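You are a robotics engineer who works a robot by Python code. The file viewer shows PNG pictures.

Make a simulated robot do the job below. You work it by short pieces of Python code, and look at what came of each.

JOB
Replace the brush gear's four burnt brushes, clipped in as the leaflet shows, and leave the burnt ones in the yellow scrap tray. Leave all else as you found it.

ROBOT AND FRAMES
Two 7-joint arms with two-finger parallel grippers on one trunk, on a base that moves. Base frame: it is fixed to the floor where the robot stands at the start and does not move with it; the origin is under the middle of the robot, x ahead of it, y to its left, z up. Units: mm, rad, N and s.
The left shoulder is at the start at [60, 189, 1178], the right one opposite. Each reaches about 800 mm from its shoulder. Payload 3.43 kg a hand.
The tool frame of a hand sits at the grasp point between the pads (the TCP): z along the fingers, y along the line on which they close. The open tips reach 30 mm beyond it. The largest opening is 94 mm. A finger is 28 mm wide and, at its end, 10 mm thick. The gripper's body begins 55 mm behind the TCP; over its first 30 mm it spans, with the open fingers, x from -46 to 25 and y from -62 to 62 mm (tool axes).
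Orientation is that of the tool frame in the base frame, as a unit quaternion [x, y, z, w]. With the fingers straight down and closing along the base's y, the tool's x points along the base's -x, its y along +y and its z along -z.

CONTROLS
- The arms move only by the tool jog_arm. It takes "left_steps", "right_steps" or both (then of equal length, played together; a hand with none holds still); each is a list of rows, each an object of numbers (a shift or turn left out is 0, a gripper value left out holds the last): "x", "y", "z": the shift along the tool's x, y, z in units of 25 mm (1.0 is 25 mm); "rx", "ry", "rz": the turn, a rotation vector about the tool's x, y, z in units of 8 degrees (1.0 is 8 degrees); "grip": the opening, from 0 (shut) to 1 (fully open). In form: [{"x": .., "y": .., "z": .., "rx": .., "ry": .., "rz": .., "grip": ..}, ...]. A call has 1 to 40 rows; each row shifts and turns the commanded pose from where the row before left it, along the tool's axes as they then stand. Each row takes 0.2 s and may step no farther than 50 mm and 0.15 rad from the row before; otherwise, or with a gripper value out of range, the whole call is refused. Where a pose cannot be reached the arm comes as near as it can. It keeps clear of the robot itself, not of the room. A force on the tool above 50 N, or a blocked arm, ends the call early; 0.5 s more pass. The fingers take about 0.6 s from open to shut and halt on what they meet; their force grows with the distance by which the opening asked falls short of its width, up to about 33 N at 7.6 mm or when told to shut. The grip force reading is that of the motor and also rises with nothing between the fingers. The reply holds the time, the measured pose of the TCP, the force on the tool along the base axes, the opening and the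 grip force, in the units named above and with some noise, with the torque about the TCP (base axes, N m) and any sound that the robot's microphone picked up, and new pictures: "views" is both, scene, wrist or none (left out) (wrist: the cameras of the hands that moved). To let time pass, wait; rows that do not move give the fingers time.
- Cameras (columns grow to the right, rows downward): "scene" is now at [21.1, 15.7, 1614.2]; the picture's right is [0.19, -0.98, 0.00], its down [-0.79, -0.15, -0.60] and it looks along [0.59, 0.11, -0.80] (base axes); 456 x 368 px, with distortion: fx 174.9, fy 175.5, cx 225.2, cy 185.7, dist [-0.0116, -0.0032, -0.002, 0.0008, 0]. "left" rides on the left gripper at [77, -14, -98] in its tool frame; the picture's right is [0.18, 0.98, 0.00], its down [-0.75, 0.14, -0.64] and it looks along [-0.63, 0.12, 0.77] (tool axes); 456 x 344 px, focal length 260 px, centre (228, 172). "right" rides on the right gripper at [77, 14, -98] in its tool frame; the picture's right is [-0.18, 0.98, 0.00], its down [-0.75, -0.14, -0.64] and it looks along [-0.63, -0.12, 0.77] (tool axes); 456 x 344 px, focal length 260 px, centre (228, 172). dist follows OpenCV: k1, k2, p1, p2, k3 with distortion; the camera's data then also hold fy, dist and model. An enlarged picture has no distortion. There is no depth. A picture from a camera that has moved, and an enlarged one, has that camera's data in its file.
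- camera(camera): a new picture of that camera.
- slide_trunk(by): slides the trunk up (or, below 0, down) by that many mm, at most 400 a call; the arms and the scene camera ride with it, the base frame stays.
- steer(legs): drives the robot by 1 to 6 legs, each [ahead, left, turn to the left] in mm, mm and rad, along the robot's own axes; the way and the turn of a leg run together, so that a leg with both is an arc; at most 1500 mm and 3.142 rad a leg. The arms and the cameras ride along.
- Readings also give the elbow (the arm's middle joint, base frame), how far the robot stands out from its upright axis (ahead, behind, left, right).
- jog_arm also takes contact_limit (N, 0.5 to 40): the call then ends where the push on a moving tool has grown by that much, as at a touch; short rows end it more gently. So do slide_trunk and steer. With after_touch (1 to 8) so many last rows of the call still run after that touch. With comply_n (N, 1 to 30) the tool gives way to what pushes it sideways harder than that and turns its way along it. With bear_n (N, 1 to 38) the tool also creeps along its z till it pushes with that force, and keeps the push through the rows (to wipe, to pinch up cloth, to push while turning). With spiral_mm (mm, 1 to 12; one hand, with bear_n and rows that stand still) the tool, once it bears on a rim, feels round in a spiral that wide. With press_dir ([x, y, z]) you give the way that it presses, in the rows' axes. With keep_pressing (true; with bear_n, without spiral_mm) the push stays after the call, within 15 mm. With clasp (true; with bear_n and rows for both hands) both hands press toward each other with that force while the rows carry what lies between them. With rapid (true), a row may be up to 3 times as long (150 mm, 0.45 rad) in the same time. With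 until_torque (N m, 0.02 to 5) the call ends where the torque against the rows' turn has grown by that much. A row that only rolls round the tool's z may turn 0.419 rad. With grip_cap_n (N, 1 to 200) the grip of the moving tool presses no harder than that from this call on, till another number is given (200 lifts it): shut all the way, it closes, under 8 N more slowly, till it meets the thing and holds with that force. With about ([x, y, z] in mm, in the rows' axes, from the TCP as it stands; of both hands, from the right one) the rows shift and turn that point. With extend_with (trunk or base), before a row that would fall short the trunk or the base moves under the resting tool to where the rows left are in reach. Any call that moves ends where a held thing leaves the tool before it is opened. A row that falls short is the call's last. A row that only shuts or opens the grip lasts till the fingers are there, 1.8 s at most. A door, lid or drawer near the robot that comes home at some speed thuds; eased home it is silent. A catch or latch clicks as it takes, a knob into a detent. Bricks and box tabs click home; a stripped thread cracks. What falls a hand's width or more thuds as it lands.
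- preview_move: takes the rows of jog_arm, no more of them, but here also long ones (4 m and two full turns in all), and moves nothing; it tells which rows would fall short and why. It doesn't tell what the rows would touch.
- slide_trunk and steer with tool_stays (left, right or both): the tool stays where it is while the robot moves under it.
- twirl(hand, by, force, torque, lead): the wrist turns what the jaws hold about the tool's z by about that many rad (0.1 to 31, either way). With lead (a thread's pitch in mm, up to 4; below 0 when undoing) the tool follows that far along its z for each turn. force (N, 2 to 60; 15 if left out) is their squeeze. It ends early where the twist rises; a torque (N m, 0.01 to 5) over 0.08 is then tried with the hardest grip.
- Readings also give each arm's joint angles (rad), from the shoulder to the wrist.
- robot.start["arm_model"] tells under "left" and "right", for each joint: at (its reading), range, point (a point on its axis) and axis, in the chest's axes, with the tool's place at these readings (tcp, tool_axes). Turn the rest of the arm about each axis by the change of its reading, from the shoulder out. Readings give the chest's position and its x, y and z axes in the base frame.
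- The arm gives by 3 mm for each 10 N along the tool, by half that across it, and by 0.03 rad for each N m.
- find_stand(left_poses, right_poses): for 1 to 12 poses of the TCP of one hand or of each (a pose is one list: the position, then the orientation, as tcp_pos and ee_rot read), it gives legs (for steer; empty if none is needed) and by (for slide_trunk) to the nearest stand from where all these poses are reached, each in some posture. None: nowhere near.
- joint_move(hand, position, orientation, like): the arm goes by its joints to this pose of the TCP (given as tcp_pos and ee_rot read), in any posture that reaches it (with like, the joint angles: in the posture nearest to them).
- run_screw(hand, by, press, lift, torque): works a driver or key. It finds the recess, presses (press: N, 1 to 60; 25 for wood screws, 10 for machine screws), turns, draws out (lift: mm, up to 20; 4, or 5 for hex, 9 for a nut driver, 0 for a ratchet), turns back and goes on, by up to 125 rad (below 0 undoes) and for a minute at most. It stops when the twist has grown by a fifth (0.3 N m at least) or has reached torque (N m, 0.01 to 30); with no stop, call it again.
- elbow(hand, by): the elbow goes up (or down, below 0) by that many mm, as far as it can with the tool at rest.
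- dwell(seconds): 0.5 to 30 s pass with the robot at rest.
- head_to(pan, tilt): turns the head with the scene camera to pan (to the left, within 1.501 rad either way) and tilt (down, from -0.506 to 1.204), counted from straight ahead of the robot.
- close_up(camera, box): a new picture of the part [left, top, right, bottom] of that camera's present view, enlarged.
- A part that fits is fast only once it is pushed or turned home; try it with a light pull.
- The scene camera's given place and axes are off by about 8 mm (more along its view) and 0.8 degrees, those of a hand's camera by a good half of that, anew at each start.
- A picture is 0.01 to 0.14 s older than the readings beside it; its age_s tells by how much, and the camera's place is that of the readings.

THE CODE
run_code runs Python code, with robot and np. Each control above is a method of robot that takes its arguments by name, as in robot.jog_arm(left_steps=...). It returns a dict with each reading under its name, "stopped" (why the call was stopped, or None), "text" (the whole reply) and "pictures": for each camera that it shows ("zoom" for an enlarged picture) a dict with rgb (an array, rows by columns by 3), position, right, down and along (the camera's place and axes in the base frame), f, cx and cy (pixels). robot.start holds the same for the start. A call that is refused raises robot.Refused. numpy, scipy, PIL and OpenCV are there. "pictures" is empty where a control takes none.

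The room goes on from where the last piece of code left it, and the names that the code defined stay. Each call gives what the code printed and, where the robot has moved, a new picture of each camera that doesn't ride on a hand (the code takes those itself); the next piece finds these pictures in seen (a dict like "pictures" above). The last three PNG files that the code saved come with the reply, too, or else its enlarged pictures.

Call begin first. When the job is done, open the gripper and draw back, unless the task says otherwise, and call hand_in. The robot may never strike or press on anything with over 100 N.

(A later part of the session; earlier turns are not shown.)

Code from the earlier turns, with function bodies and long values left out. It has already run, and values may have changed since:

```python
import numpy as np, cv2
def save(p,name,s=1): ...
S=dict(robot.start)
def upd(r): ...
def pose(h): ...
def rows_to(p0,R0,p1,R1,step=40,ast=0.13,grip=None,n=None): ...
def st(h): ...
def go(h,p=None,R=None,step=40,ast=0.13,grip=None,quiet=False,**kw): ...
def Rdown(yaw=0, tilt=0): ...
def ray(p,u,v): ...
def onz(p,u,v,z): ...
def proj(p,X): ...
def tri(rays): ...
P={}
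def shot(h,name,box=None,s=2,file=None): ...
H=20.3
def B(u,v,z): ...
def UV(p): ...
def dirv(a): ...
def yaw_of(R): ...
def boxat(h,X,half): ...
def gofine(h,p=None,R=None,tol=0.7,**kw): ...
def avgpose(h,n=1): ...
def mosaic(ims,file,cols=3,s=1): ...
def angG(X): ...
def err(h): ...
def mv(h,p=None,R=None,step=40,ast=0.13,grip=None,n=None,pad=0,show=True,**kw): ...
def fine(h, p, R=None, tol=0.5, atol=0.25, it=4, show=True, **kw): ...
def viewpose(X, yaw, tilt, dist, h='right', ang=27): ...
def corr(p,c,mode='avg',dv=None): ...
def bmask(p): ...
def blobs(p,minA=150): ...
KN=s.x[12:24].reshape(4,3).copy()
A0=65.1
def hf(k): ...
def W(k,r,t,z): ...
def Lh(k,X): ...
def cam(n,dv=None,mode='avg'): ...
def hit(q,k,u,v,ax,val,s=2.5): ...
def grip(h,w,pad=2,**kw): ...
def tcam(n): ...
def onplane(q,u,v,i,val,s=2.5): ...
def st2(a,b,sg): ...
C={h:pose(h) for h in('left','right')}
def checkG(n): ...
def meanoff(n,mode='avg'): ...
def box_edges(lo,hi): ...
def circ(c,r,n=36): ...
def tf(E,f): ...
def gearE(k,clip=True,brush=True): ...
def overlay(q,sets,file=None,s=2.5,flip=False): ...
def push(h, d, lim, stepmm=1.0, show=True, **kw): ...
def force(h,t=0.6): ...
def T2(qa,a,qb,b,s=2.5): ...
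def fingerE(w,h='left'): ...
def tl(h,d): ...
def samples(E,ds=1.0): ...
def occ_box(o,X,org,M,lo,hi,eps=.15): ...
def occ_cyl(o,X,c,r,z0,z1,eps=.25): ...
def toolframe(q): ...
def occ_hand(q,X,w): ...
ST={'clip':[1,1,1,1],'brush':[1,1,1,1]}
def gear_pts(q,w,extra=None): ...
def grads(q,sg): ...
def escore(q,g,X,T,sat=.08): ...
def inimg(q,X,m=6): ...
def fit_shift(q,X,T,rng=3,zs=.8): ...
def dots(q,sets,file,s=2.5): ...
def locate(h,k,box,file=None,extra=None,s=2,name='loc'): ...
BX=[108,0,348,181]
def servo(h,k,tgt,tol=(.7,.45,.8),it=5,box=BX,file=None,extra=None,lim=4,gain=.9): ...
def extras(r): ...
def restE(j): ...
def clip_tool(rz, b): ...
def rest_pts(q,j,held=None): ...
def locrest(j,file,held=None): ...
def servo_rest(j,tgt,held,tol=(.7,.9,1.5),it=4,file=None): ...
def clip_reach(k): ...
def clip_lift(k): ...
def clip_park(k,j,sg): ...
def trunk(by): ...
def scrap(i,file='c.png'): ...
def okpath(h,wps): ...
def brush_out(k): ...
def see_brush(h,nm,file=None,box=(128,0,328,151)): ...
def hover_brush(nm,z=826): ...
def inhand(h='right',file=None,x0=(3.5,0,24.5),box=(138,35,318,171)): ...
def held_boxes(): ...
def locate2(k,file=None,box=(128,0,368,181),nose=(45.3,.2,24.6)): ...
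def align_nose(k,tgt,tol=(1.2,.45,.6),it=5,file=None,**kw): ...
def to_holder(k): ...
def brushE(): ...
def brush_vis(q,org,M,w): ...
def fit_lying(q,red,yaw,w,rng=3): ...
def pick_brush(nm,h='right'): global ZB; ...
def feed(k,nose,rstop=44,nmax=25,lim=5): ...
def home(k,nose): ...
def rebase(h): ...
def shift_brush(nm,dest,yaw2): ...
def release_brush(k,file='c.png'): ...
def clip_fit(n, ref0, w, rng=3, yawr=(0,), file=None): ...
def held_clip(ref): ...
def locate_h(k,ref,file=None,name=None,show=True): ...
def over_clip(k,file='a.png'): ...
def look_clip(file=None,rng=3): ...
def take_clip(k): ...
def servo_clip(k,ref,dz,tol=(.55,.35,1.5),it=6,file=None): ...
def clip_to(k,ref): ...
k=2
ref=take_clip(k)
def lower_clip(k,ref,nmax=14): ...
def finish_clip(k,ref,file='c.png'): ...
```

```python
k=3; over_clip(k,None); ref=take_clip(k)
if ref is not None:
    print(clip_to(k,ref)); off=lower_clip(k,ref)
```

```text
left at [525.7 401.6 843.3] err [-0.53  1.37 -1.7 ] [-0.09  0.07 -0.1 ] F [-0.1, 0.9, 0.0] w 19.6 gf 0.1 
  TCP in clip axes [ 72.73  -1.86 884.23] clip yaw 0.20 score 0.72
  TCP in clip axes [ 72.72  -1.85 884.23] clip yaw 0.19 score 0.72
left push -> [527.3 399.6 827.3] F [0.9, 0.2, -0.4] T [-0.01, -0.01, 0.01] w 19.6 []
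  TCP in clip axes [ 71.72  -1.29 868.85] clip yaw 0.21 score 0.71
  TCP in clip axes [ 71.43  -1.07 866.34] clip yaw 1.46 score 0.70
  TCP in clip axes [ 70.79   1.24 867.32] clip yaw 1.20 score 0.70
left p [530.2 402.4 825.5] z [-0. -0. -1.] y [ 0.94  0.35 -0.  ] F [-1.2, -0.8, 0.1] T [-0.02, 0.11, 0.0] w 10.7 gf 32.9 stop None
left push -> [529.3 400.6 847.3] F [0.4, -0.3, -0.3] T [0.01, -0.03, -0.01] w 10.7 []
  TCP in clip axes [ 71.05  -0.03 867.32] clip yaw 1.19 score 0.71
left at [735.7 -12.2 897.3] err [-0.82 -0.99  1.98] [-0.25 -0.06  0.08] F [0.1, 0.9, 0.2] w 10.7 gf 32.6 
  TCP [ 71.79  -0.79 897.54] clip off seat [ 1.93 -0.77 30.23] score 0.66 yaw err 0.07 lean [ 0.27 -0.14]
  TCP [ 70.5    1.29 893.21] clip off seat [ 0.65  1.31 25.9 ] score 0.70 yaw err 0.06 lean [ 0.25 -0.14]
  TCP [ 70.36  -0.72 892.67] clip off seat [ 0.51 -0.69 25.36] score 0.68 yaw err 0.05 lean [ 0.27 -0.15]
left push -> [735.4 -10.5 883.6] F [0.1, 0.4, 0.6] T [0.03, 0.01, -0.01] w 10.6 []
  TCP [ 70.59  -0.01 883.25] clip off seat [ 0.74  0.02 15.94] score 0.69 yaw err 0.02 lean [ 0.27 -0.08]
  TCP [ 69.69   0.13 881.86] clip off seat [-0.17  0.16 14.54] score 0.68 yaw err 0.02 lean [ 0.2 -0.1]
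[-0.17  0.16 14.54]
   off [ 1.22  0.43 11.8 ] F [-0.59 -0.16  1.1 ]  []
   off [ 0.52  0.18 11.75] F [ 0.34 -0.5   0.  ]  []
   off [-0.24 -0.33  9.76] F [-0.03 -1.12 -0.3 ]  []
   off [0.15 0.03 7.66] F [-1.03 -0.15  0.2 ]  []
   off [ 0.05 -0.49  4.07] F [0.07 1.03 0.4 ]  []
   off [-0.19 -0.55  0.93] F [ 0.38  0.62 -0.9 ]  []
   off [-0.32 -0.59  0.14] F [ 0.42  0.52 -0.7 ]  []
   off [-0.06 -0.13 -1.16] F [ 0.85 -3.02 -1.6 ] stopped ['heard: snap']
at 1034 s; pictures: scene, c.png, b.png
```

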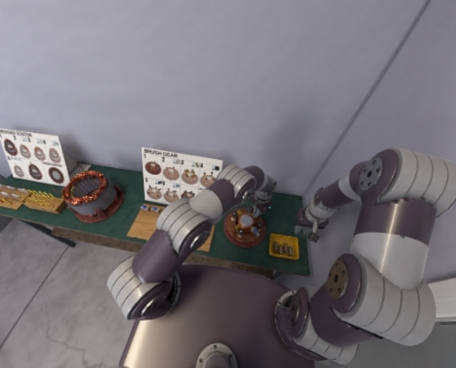

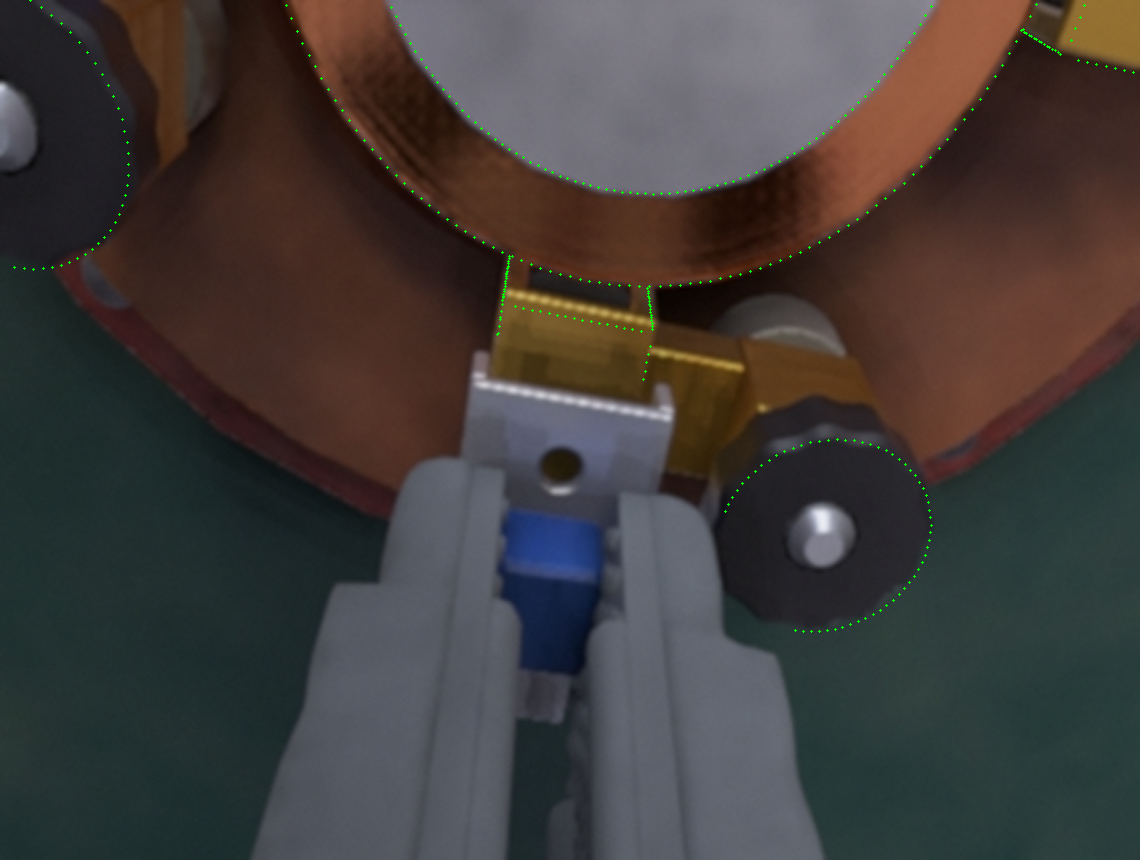

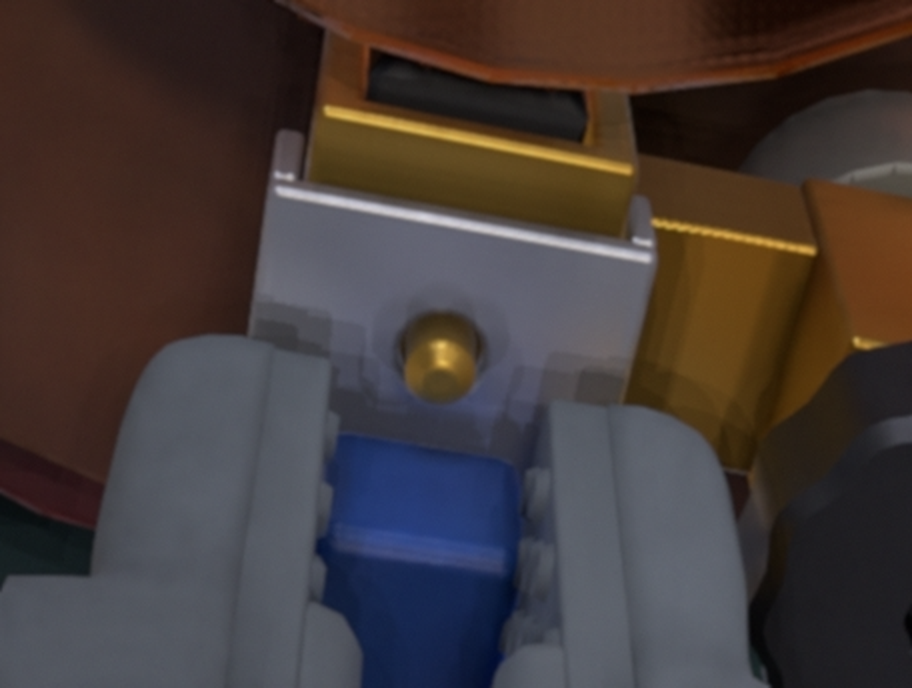

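```python
if finish_clip(k,ref,'a.png'):
    mv('left',B(620,60,915),Rdown(45),step=30,show=False)
    k=0; over_clip(k,None); ref=take_clip(k)
    if ref is not None:
        print(clip_to(k,ref)); off=lower_clip(k,ref)
```

```text
press [-1.84 -0.3   3.2 ] []
  TCP [ 70.05  -0.17 865.91] clip off seat [ 0.2  -0.14 -1.41] score 0.68 yaw err 0.07 lean [0.1  0.19]
  eased [-0.73 -0.56  3.7 ] []
   [] [0.2, 0.0, -0.1] 16.8
  seen TCP (r,t,z) [ 69.82  -0.37 866.66] reading [ 67.94  -0.69 865.2 ] shift [-2.24  0.02 -1.11] score 0.68 490 yaw err 0.05 lean [0.08 0.1 ]
left push -> [733.3 -11.3 883.2] F [0.0, 0.1, -0.7] T [0.02, 0.01, 0.0] w 16.8 []
left at [503.2 475.7 845. ] err [2.94 3.83 0.  ] [-0.07 -0.09 -0.1 ] F [0.4, -0.3, 0.4] w 19.9 gf 0.0 
  TCP in clip axes [ 71.43   1.84 882.59] clip yaw 0.89 score 0.69
  TCP in clip axes [ 71.44   1.84 882.59] clip yaw 0.90 score 0.69
left push -> [501.3 471.5 827. ] F [0.1, 0.4, -0.2] T [0.01, 0.01, 0.0] w 19.9 []
  TCP in clip axes [ 71.32   0.61 868.76] clip yaw -0.72 score 0.68
  TCP in clip axes [ 71.4   -0.47 865.61] clip yaw 0.71 score 0.69
left p [502.3 472.7 823.2] z [ 0. -0. -1.] y [-0.94 -0.35  0.  ] F [-0.1, -0.6, 0.4] T [0.01, 0.0, 0.01] w 11.3 gf 32.6 stop None
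left push -> [500.1 471.7 847.6] F [0.0, 0.4, -0.1] T [0.02, -0.02, -0.01] w 11.3 []
  TCP in clip axes [ 71.04  -0.34 865.61] clip yaw 0.65 score 0.63
left at [704.2  81.6 894.6] err [1.32 0.16 0.99] [-0.01 -0.41  0.15] F [-0.1, 0.1, -0.7] w 11.3 gf 32.6 
  TCP [ 71.78  -1.52 893.79] clip off seat [ 1.94 -1.18 28.18] score 0.67 yaw err 0.13 lean [ 0.21 -0.41]
  TCP [ 72.04  -0.9  894.08] clip off seat [ 2.19 -0.56 28.47] score 0.67 yaw err 0.14 lean [ 0.21 -0.4 ]
  TCP [ 69.68  -1.31 893.56] clip off seat [-0.16 -0.97 27.96] score 0.66 yaw err 0.15 lean [ 0.24 -0.39]
left push -> [702.3  80.4 883.1] F [0.4, -0.2, 0.4] T [0.0, -0.01, -0.01] w 11.3 []
  TCP [ 70.7   -0.46 883.15] clip off seat [ 0.86 -0.12 17.54] score 0.66 yaw err 0.19 lean [ 0.26 -0.31]
  TCP [ 68.98  -0.16 881.42] clip off seat [-0.86  0.18 15.81] score 0.64 yaw err 0.15 lean [ 0.27 -0.38]
  TCP [ 69.78  -0.55 881.51] clip off seat [-0.06 -0.21 15.9 ] score 0.63 yaw err 0.20 lean [ 0.27 -0.32]
[-0.06 -0.21 15.9 ]
   off [ 0.24 -0.35 12.38] F [ 0.53 -0.19 -0.2 ]  []
   off [0.72 0.22 9.27] F [ 0.54  0.03 -0.3 ]  []
   off [-1.05  0.49  8.03] F [ 0.98 -0.21 -0.4 ]  []
   off [-0.72 -0.39  6.66] F [-0.94  0.12  0.2 ]  []
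   off [0.53 0.36 3.65] F [ 0.05  0.13 -0.6 ]  []
   off [ 1.03 -0.12  1.38] F [0.04 3.   1.3 ]  []
   off [ 0.1  -0.1  -0.71] F [ 1.05  2.25 -0.1 ]  []
   off [-0.33  0.7  -0.81] F [ 1.85 -0.9   1.8 ]  []
   off [ 0.03  0.65 -0.68] F [ 0.48 -3.41  3.3 ]  ['heard: snap']
at 1099 s; pictures: scene, a.png, c.png, b.png
```

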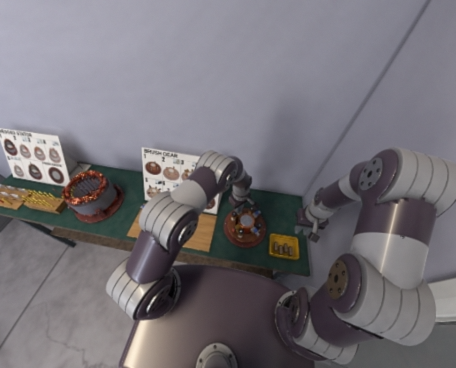

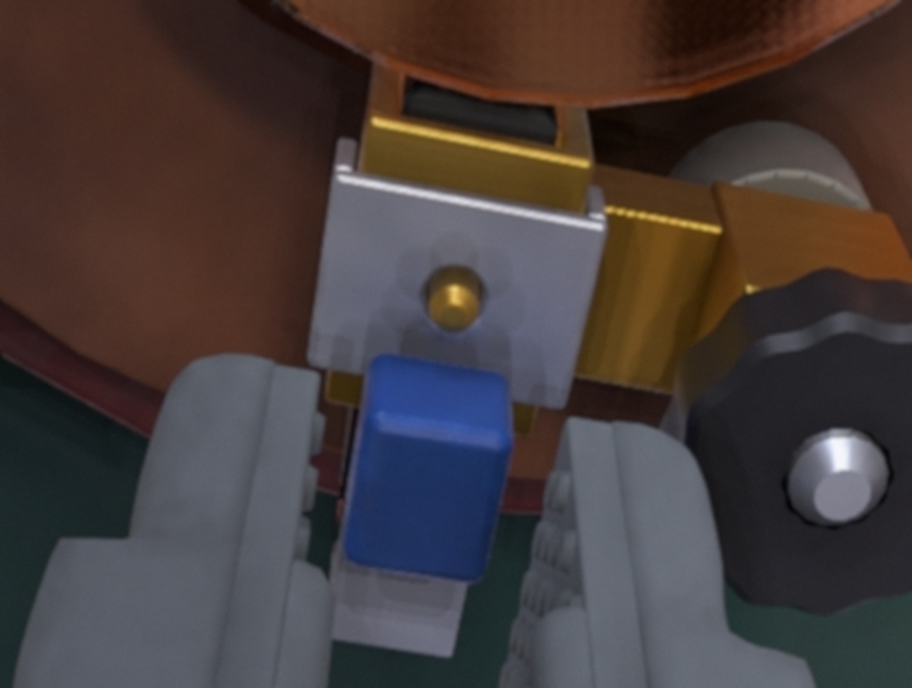

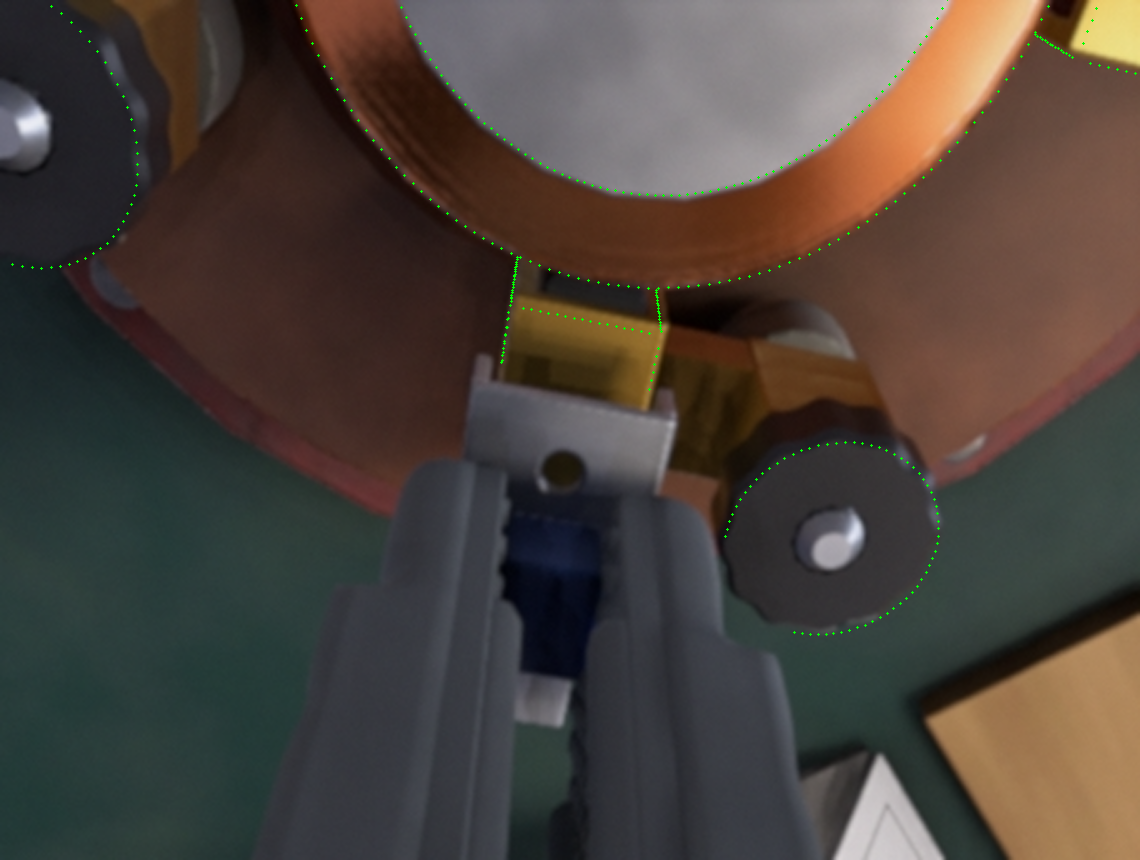

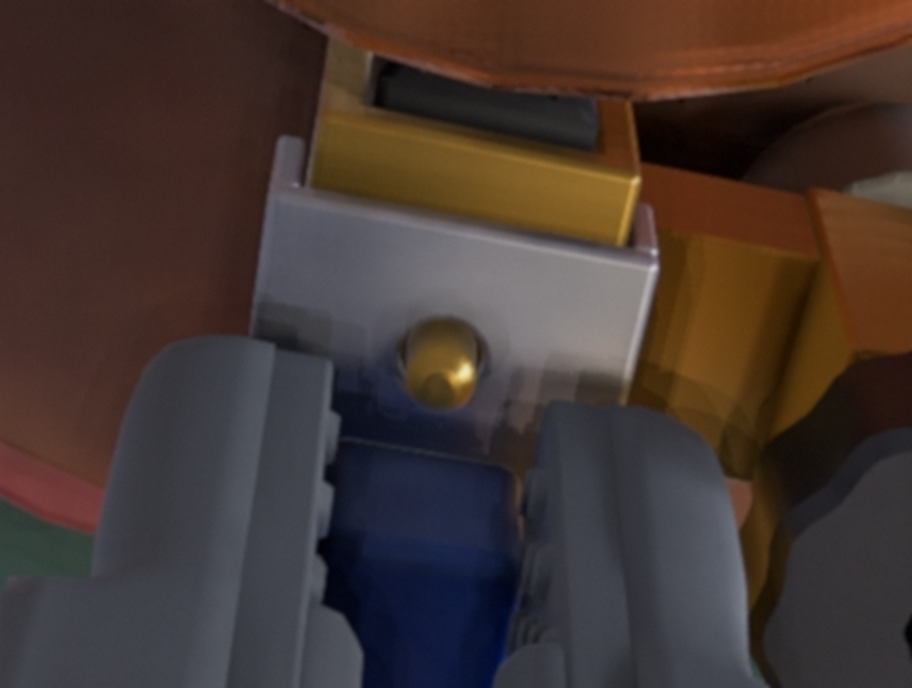

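```python
if finish_clip(k,ref,'a.png'):
    mv('left',B(620,100,915),Rdown(H+90),step=30,show=False)
    k=1; over_clip(k,None); ref=take_clip(k)
    if ref is not None:
        print(clip_to(k,ref)); off=lower_clip(k,ref)
```

```text
press [-2.27  0.38  0.1 ] []
  TCP [ 70.08   0.14 865.21] clip off seat [ 0.24  0.48 -0.4 ] score 0.65 yaw err 0.35 lean [ 0.01 -0.06]
   [] [0.5, 0.6, 0.4] 16.8
  seen TCP (r,t,z) [ 70.43   0.17 866.76] reading [ 69.77   1.15 865.3 ] shift [-0.86 -0.9  -0.65] score 0.61 463 yaw err -0.10 lean [ 0.31 -0.3 ]
left push -> [702.3  80.9 883.5] F [-0.8, -0.4, 0.2] T [0.0, -0.03, -0.02] w 16.8 []
left at [475.4 528.5 844. ] err [-3.44 -1.87 -1.  ] [-0.25  0.04 -0.19] F [0.2, 0.8, -0.3] w 19.8 gf 0.1 
  TCP in clip axes [ 73.1   -0.29 884.6 ] clip yaw -0.13 score 0.72
  TCP in clip axes [ 73.1   -0.28 884.6 ] clip yaw -0.13 score 0.72
left push -> [481.8 528.9 826.6] F [0.5, 0.2, 0.3] T [0.03, 0.0, 0.0] w 19.8 []
  TCP in clip axes [ 71.25  -1.45 868.18] clip yaw 0.00 score 0.70
  TCP in clip axes [ 71.63  -0.29 865.48] clip yaw 0.89 score 0.69
left p [480.7 528.3 823.7] z [-0.   -0.01 -1.  ] y [-0.94 -0.34  0.  ] F [0.6, 0.2, 0.4] T [0.0, 0.0, 0.0] w 11.0 gf 33.5 stop None
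left push -> [480.  529.  847.6] F [0.2, -0.5, -0.6] T [0.0, 0.0, 0.0] w 11.0 []
  TCP in clip axes [ 71.39   0.38 865.48] clip yaw -1.52 score 0.66
left at [608.2  48.8 893.1] err [-1.15  1.36 -0.38] [-0.02 -0.11 -0.17] F [0.5, -0.5, -0.1] w 11.0 gf 33.2 
  TCP [ 72.39  -0.32 893.48] clip off seat [ 2.2  -0.69 28.  ] score 0.64 yaw err -0.23 lean [-0.09  0.02]
  TCP [ 70.61   0.26 891.89] clip off seat [ 0.42 -0.12 26.4 ] score 0.64 yaw err -0.18 lean [0.04 0.02]
left push -> [609.6  48.  882.3] F [-0.3, -0.3, -0.2] T [0.02, -0.04, -0.03] w 11.0 []
  TCP [ 71.24  -0.19 882.5 ] clip off seat [ 1.05 -0.56 17.02] score 0.63 yaw err -0.18 lean [-0.01  0.07]
  TCP [ 69.5    0.54 880.88] clip off seat [-0.69  0.17 15.4 ] score 0.63 yaw err -0.16 lean [-0.02  0.01]
  TCP [ 70.21   0.91 880.68] clip off seat [ 0.02  0.54 15.19] score 0.64 yaw err -0.22 lean [-0.02  0.07]
  TCP [ 70.48   1.15 879.85] clip off seat [ 0.29  0.77 14.36] score 0.62 yaw err -0.17 lean [-0.    0.01]
  TCP [ 70.25   0.47 879.91] clip off seat [ 0.06  0.09 14.43] score 0.62 yaw err -0.14 lean [-0.05  0.02]
[ 0.06  0.09 14.43]
   off [ 0.42 -0.94 11.72] F [0.24 0.44 0.5 ]  []
   off [ 0.51  0.74 11.85] F [-0.5  -0.12  0.3 ]  []
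   off [-0.75 -0.11 11.26] F [0.29 0.8  0.3 ]  []
   off [-0.53 -0.96  9.03] F [-0.12  0.5  -0.4 ]  []
   off [0.5  0.02 9.08] F [-0.22 -1.43  0.8 ]  []
   off [1.52 0.42 6.09] F [-0.49  0.1  -0.3 ]  []
   off [-0.15 -0.24  5.73] F [ 0.19  0.53 -0.2 ]  []
   off [ 0.05 -0.97  2.5 ] F [ 0.79 -0.52  0.3 ]  []
   off [ 0.13 -0.64 -0.29] F [-2.33 -1.63 -1.7 ] stopped ['heard: snap']
at 1163 s; pictures: scene, a.png, c.png, b.png
```

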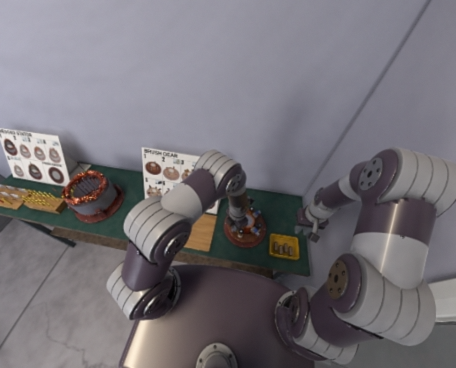

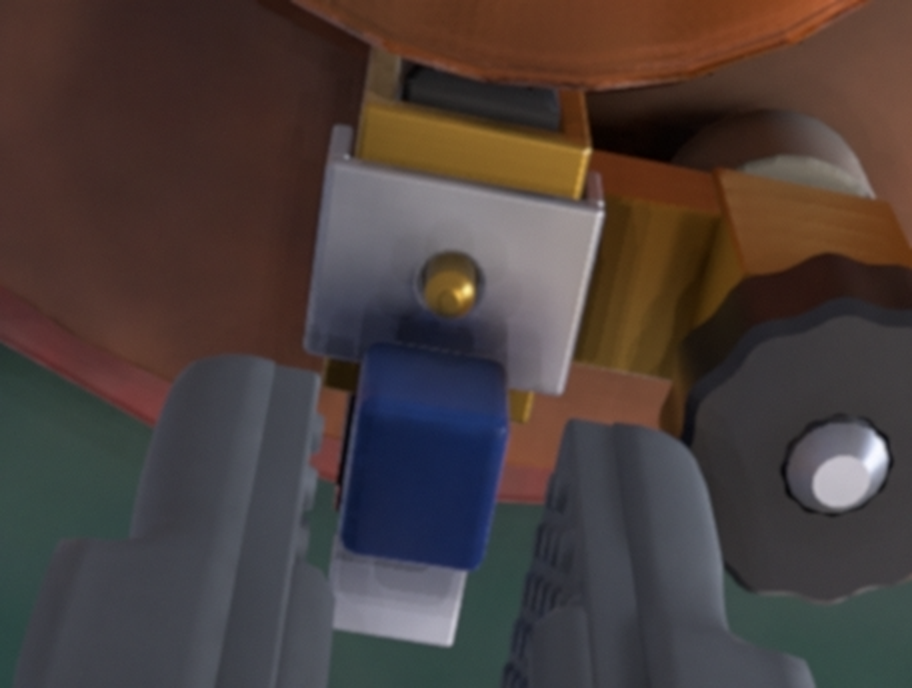

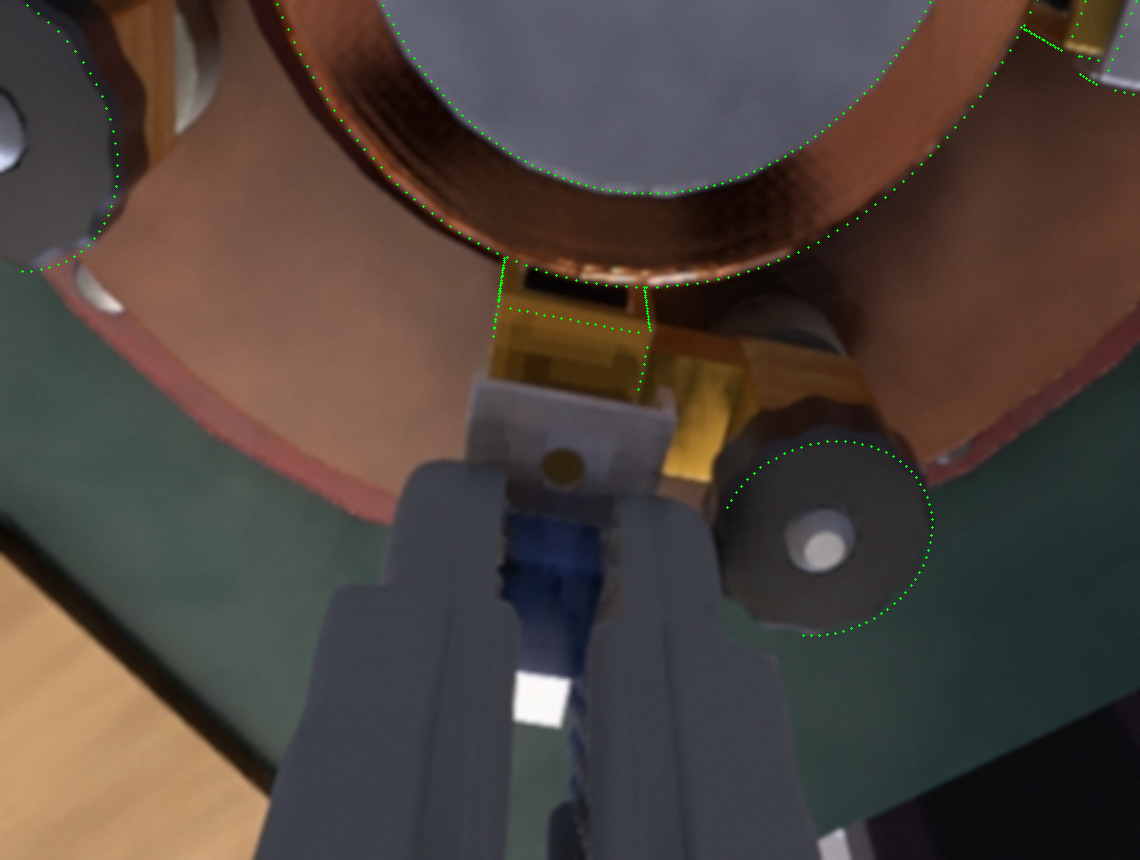

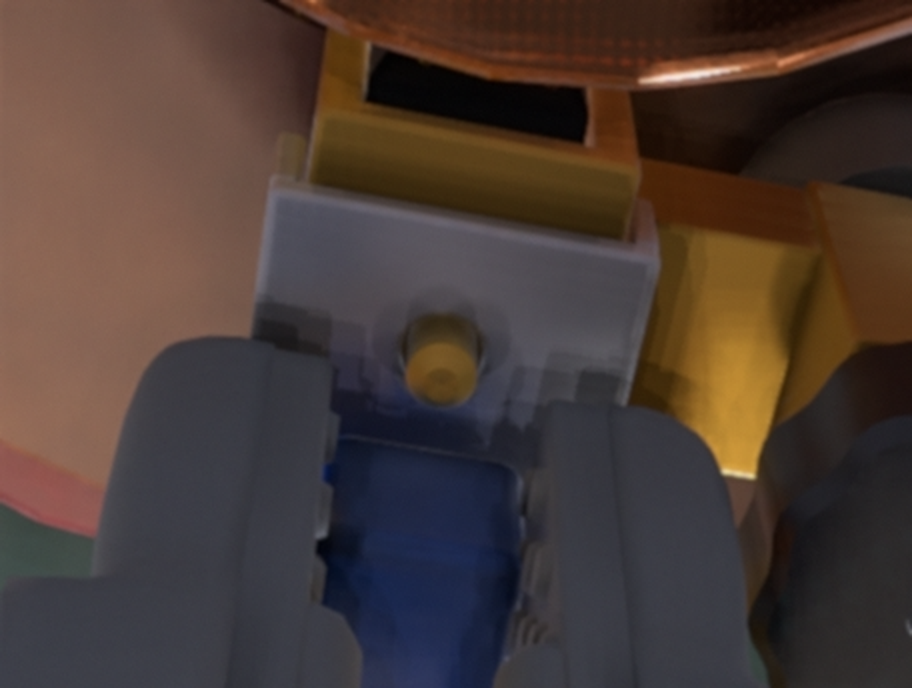

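```python
if finish_clip(k,ref,None):
    mv('left',B(560,100,950),Rdown(H+45),step=30,show=False); grip('left',94)
    mv('left',B(520,250,980),Rdown(H),step=30)
    grip('right',94); rebase('right')
    ims=[]
    for yaw in (65,110):
        q,R=viewpose(np.array([673,18,825.]),yaw,0,260,ang=36)
        if okpath('right',[(q,R)]):
            mv('right',q,R,step=30,pad=3); ims.append(shot('right',f'fin{yaw}',box=boxat('right',np.array([673,18,825.]),105))['rgb'])
            cq=cam(f'fin{yaw}')
            for u,v,A,e in blobs(P[f'fin{yaw}']):
                X=onz(cq,u,v,841.2); kk=int(np.argmin(np.linalg.norm(KN-X,axis=1)))
                if np.linalg.norm(KN[kk]-X)<15 and not e: print('knob',kk,X-KN[kk])
    for i,im in enumerate(ims): save({'rgb':im},'ab'[i]+'.png',2.5)
```

```text
press [ 1.6  -3.45  4.9 ] []
  TCP [ 70.29  -0.04 864.78] clip off seat [ 0.1  -0.42 -0.7 ] score 0.61 yaw err -0.22 lean [-0.11 -0.  ]
  eased [ 0.   -4.52  2.3 ] []
   [] [-0.8, 1.0, -1.0] 16.4
  seen TCP (r,t,z) [ 70.61  -0.23 865.79] reading [ 69.31   0.01 865.7 ] shift [ 0.77 -0.53  0.19] score 0.60 475 yaw err -0.19 lean [-0.01  0.  ]
left push -> [610.2  46.2 866. ] F [-0.3, 3.0, 0.9] T [0.09, -0.02, 0.01] w 16.4 ["stopped in row 3 (left hand): the force on the tool changed by as much as was asked; the commanded pose now lies on the row's line, as far along as the tool got"]
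at 1170 s; pictures: scene, 1361_zoom.png, 1365_zoom.png, 1367_zoom.png
```

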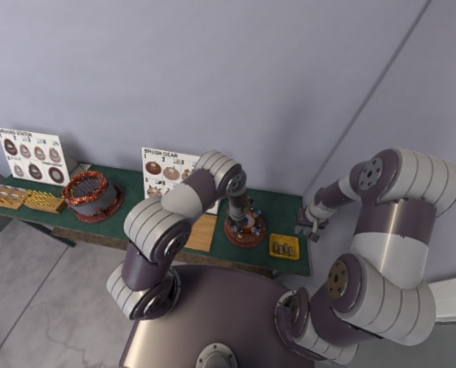

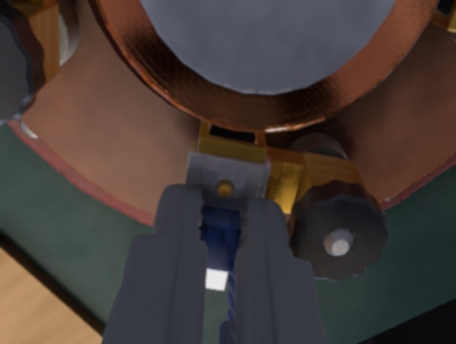

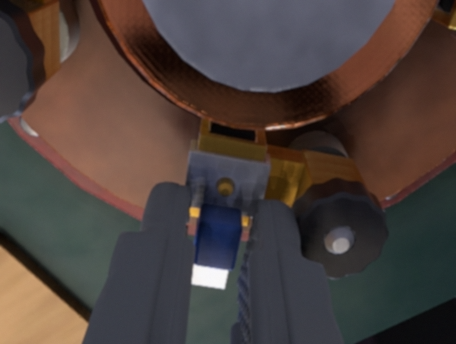

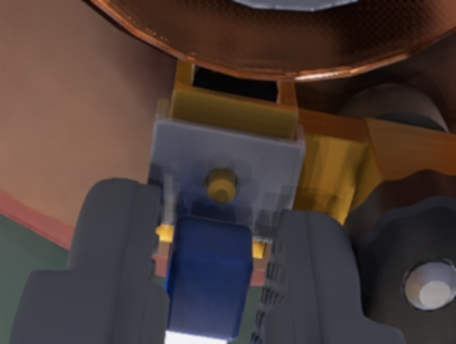

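```python
push('left',hf(1)@[.5,-1,0],6,stepmm=.4); print(force('left')@hf(1)); loc,q=locate('left',1,BX)
r=push('left',[0,0,18],4,stepmm=1.0)
shot('left','cdone1',box=[163,45,293,143],file='a.png');
```

```text
left push -> [610.2  46.4 866.1] F [1.3, 0.8, -1.1] T [0.05, -0.03, 0.0] w 16.6 []
[-0.32 -1.69 -0.8 ]
  seen TCP (r,t,z) [ 70.96   0.02 865.65] reading [ 69.02   0.87 866.1 ] shift [ 1.2  -1.   -0.27] score 0.60 474 yaw err -0.10 lean [-0.09 -0.05]
left push -> [608.8  47.3 883. ] F [-0.7, -0.6, 0.5] T [-0.02, 0.01, 0.01] w 16.7 []
at 1175 s; pictures: scene, a.png
```

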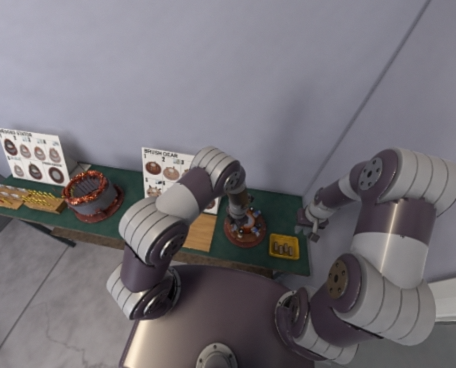

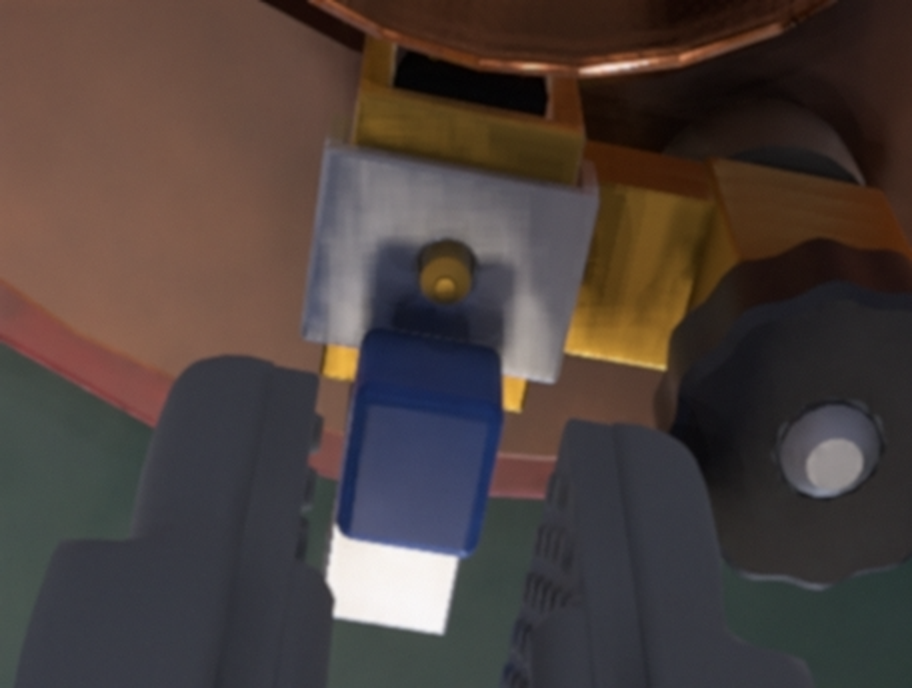

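```python
mv('left',C['left'][0]+[0,0,50],show=False); rebase('left')
mv('left',B(560,100,950),Rdown(H+45),step=30,show=False); grip('left',94)
mv('left',B(520,250,980),Rdown(H),step=30)
grip('right',94); rebase('right')
ims=[]
for yaw in (35,110):
    q,R=viewpose(np.array([673,18,825.]),yaw,0,290,ang=37)
    if okpath('right',[(q,R)]):
        mv('right',q,R,step=30,pad=3); ims.append(shot('right',f'fin{yaw}',box=boxat('right',np.array([673,18,825.]),100))['rgb'])
        cq=cam(f'fin{yaw}')
        for u,v,A,e in blobs(P[f'fin{yaw}']):
            X=onz(cq,u,v,841.2); kk=int(np.argmin(np.linalg.norm(KN-X,axis=1)))
            if np.linalg.norm(KN[kk]-X)<15 and not e: print('knob',kk,X-KN[kk])
for i,im in enumerate(ims): save({'rgb':im},'ab'[i]+'.png',2.5)
```

```text
left at [400.2 412.3 983.2] err [-0.77 -2.58  3.2 ] [-0.15  0.21  0.09] F [0.8, 1.1, -0.1] w 93.8 gf 0.0 
right at [582.2 -23.3 958.9] err [-1.32 -0.96  1.73] [ 0.11  0.03 -0.09] F [-0.4, -1.0, 0.3] w 93.8 gf 0.0 
knob 2 [1.64 0.26 0.33]
knob 1 [1.76 0.09 0.11]
knob 3 [1.88 0.75 0.06]
knob 0 [ 2.48  0.75 -0.56]
right at [686.9 -80.5 957.5] err [-1.91 -1.62  0.33] [-0.07 -0.09  0.27] F [0.6, -0.3, 0.8] w 93.8 gf 0.1 
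knob 2 [-0.46  0.65  0.33]
knob 3 [-0.42  1.03  0.06]
knob 1 [-0.15  0.76  0.11]
knob 0 [-0.31  1.42 -0.56]
at 1191 s; pictures: scene, a.png, b.png
```

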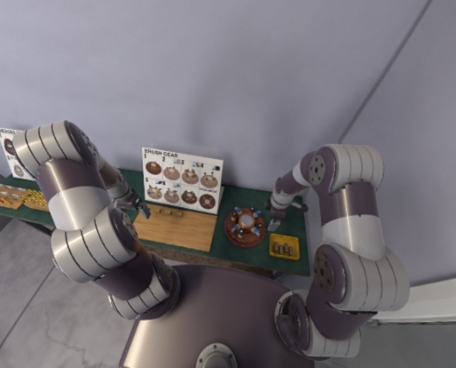

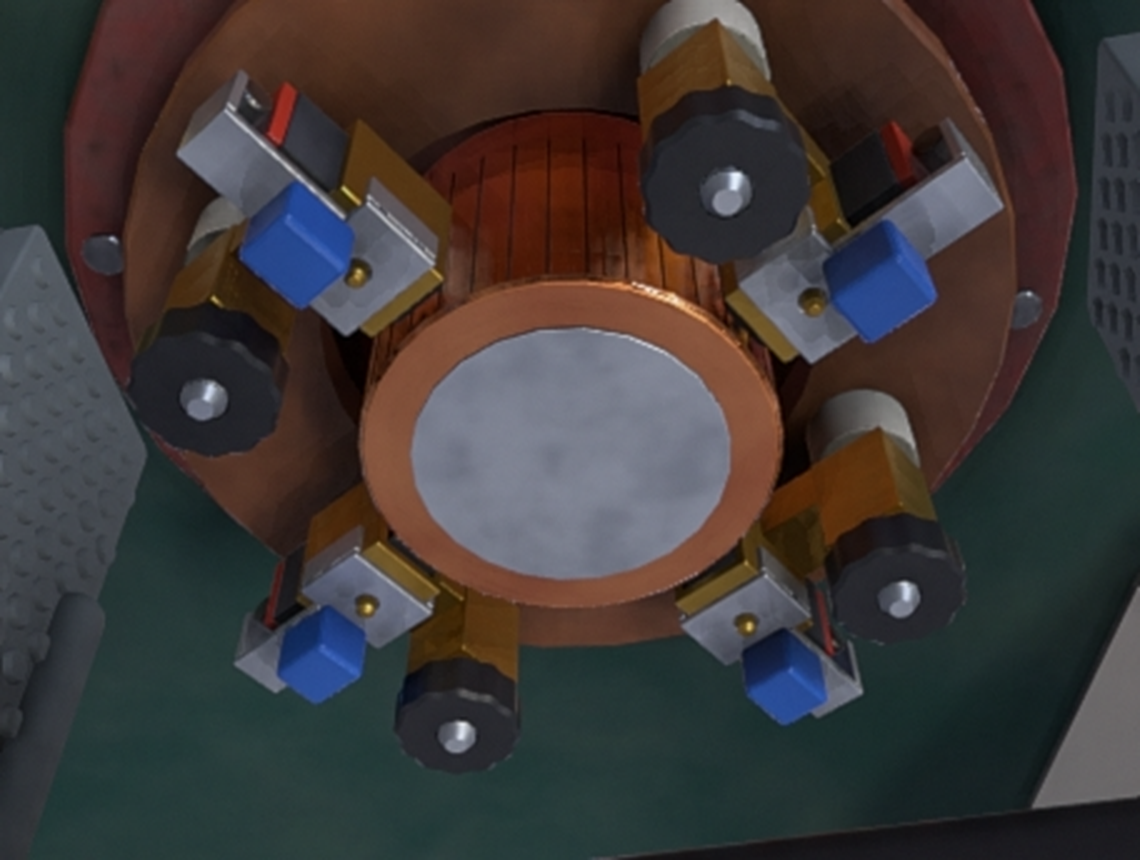

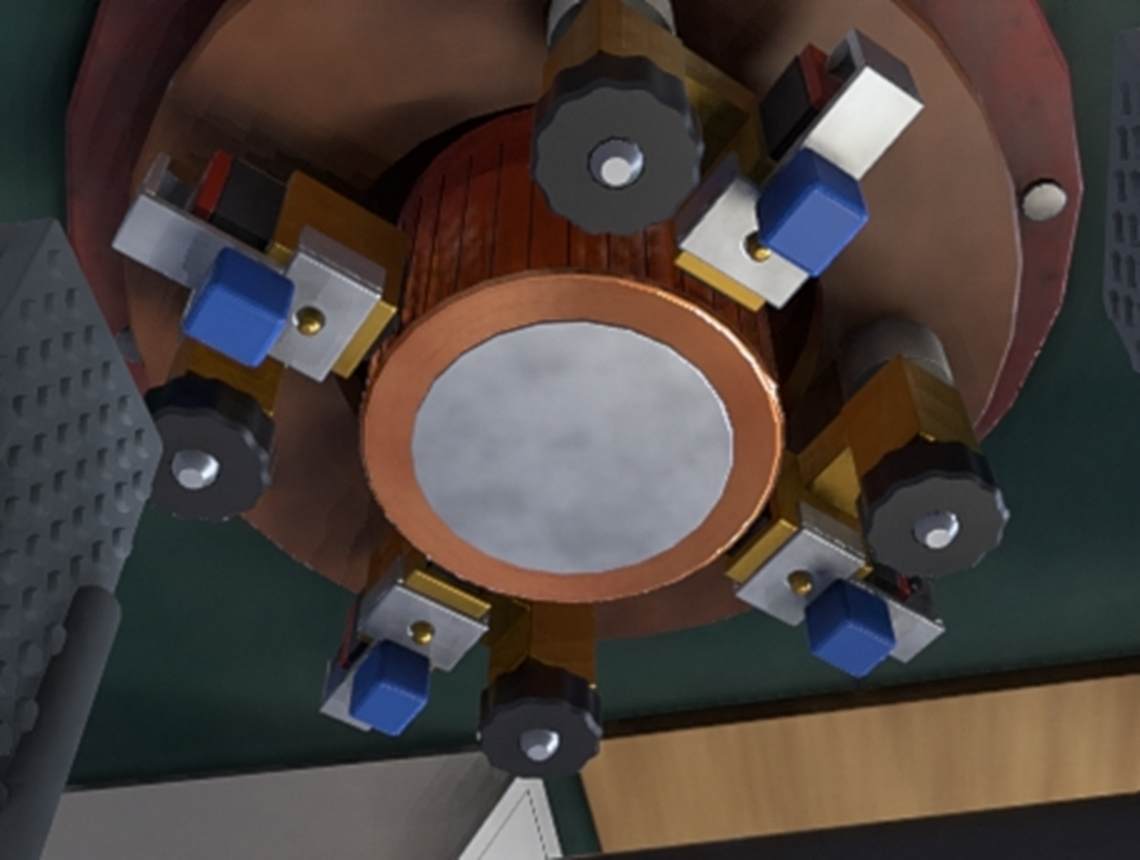

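```python
mv('right',B(540,-400,1000),Rdown(H),step=30,pad=2)
mv('left',B(500,300,1010),Rdown(H),step=30,pad=2)
upd(robot.dwell(seconds=2)); print(extras(S))
p=shot('scene','end',box=[125,140,325,275],file='a.png',s=2.8)
p=shot('scene','end2',box=[218,198,308,268],file='b.png',s=2.5)
```

```text
right at [ 643.7 -189.6 1002.3] err [-1.53 -1.79  2.3 ] [0.   0.   0.32] F [-1.0, 0.1, 0.2] w 93.8 gf 0.0 
left at [ 361.7  454.7 1011.9] err [-3.16 -0.13  1.9 ] [-0.25  0.07  0.43] F [-0.6, -0.2, -0.3] w 93.8 gf 0.1 
[]
at 1197 s; pictures: scene, a.png, b.png
```

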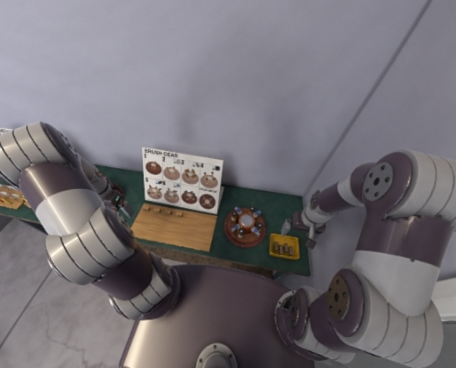

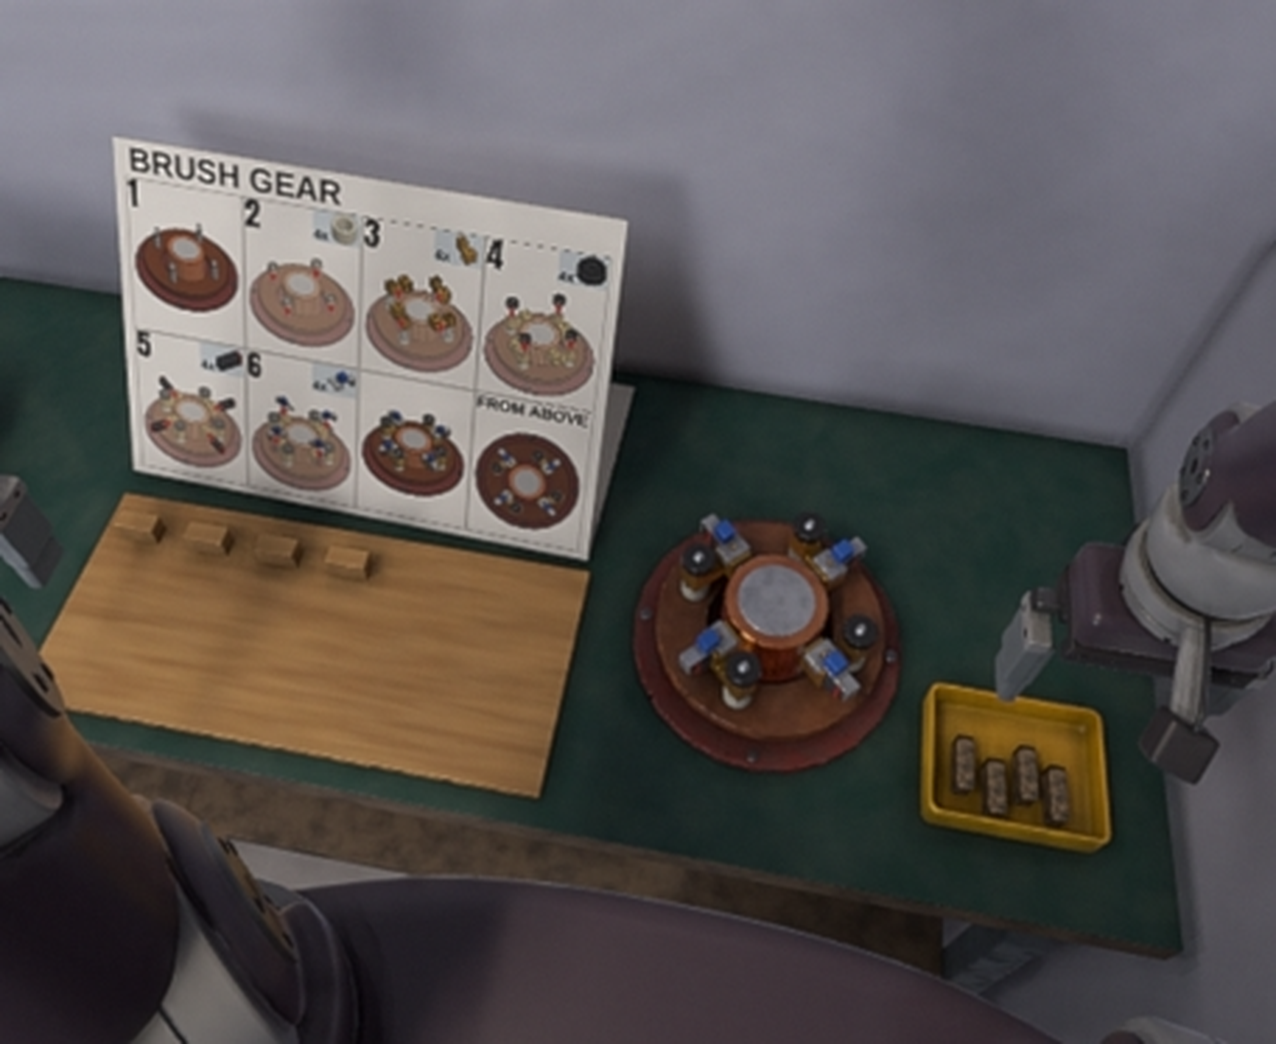

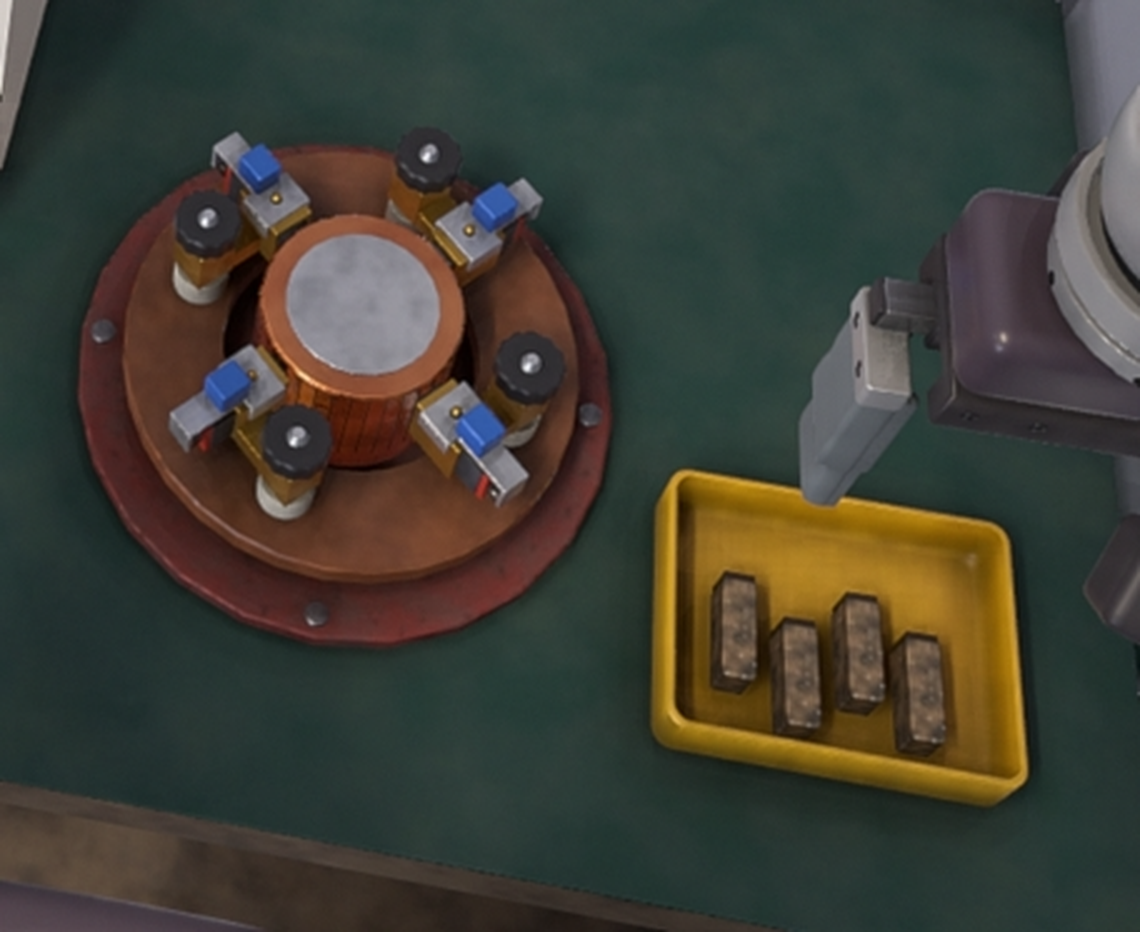

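Request:
hand_in()

```text
Handed in.
```

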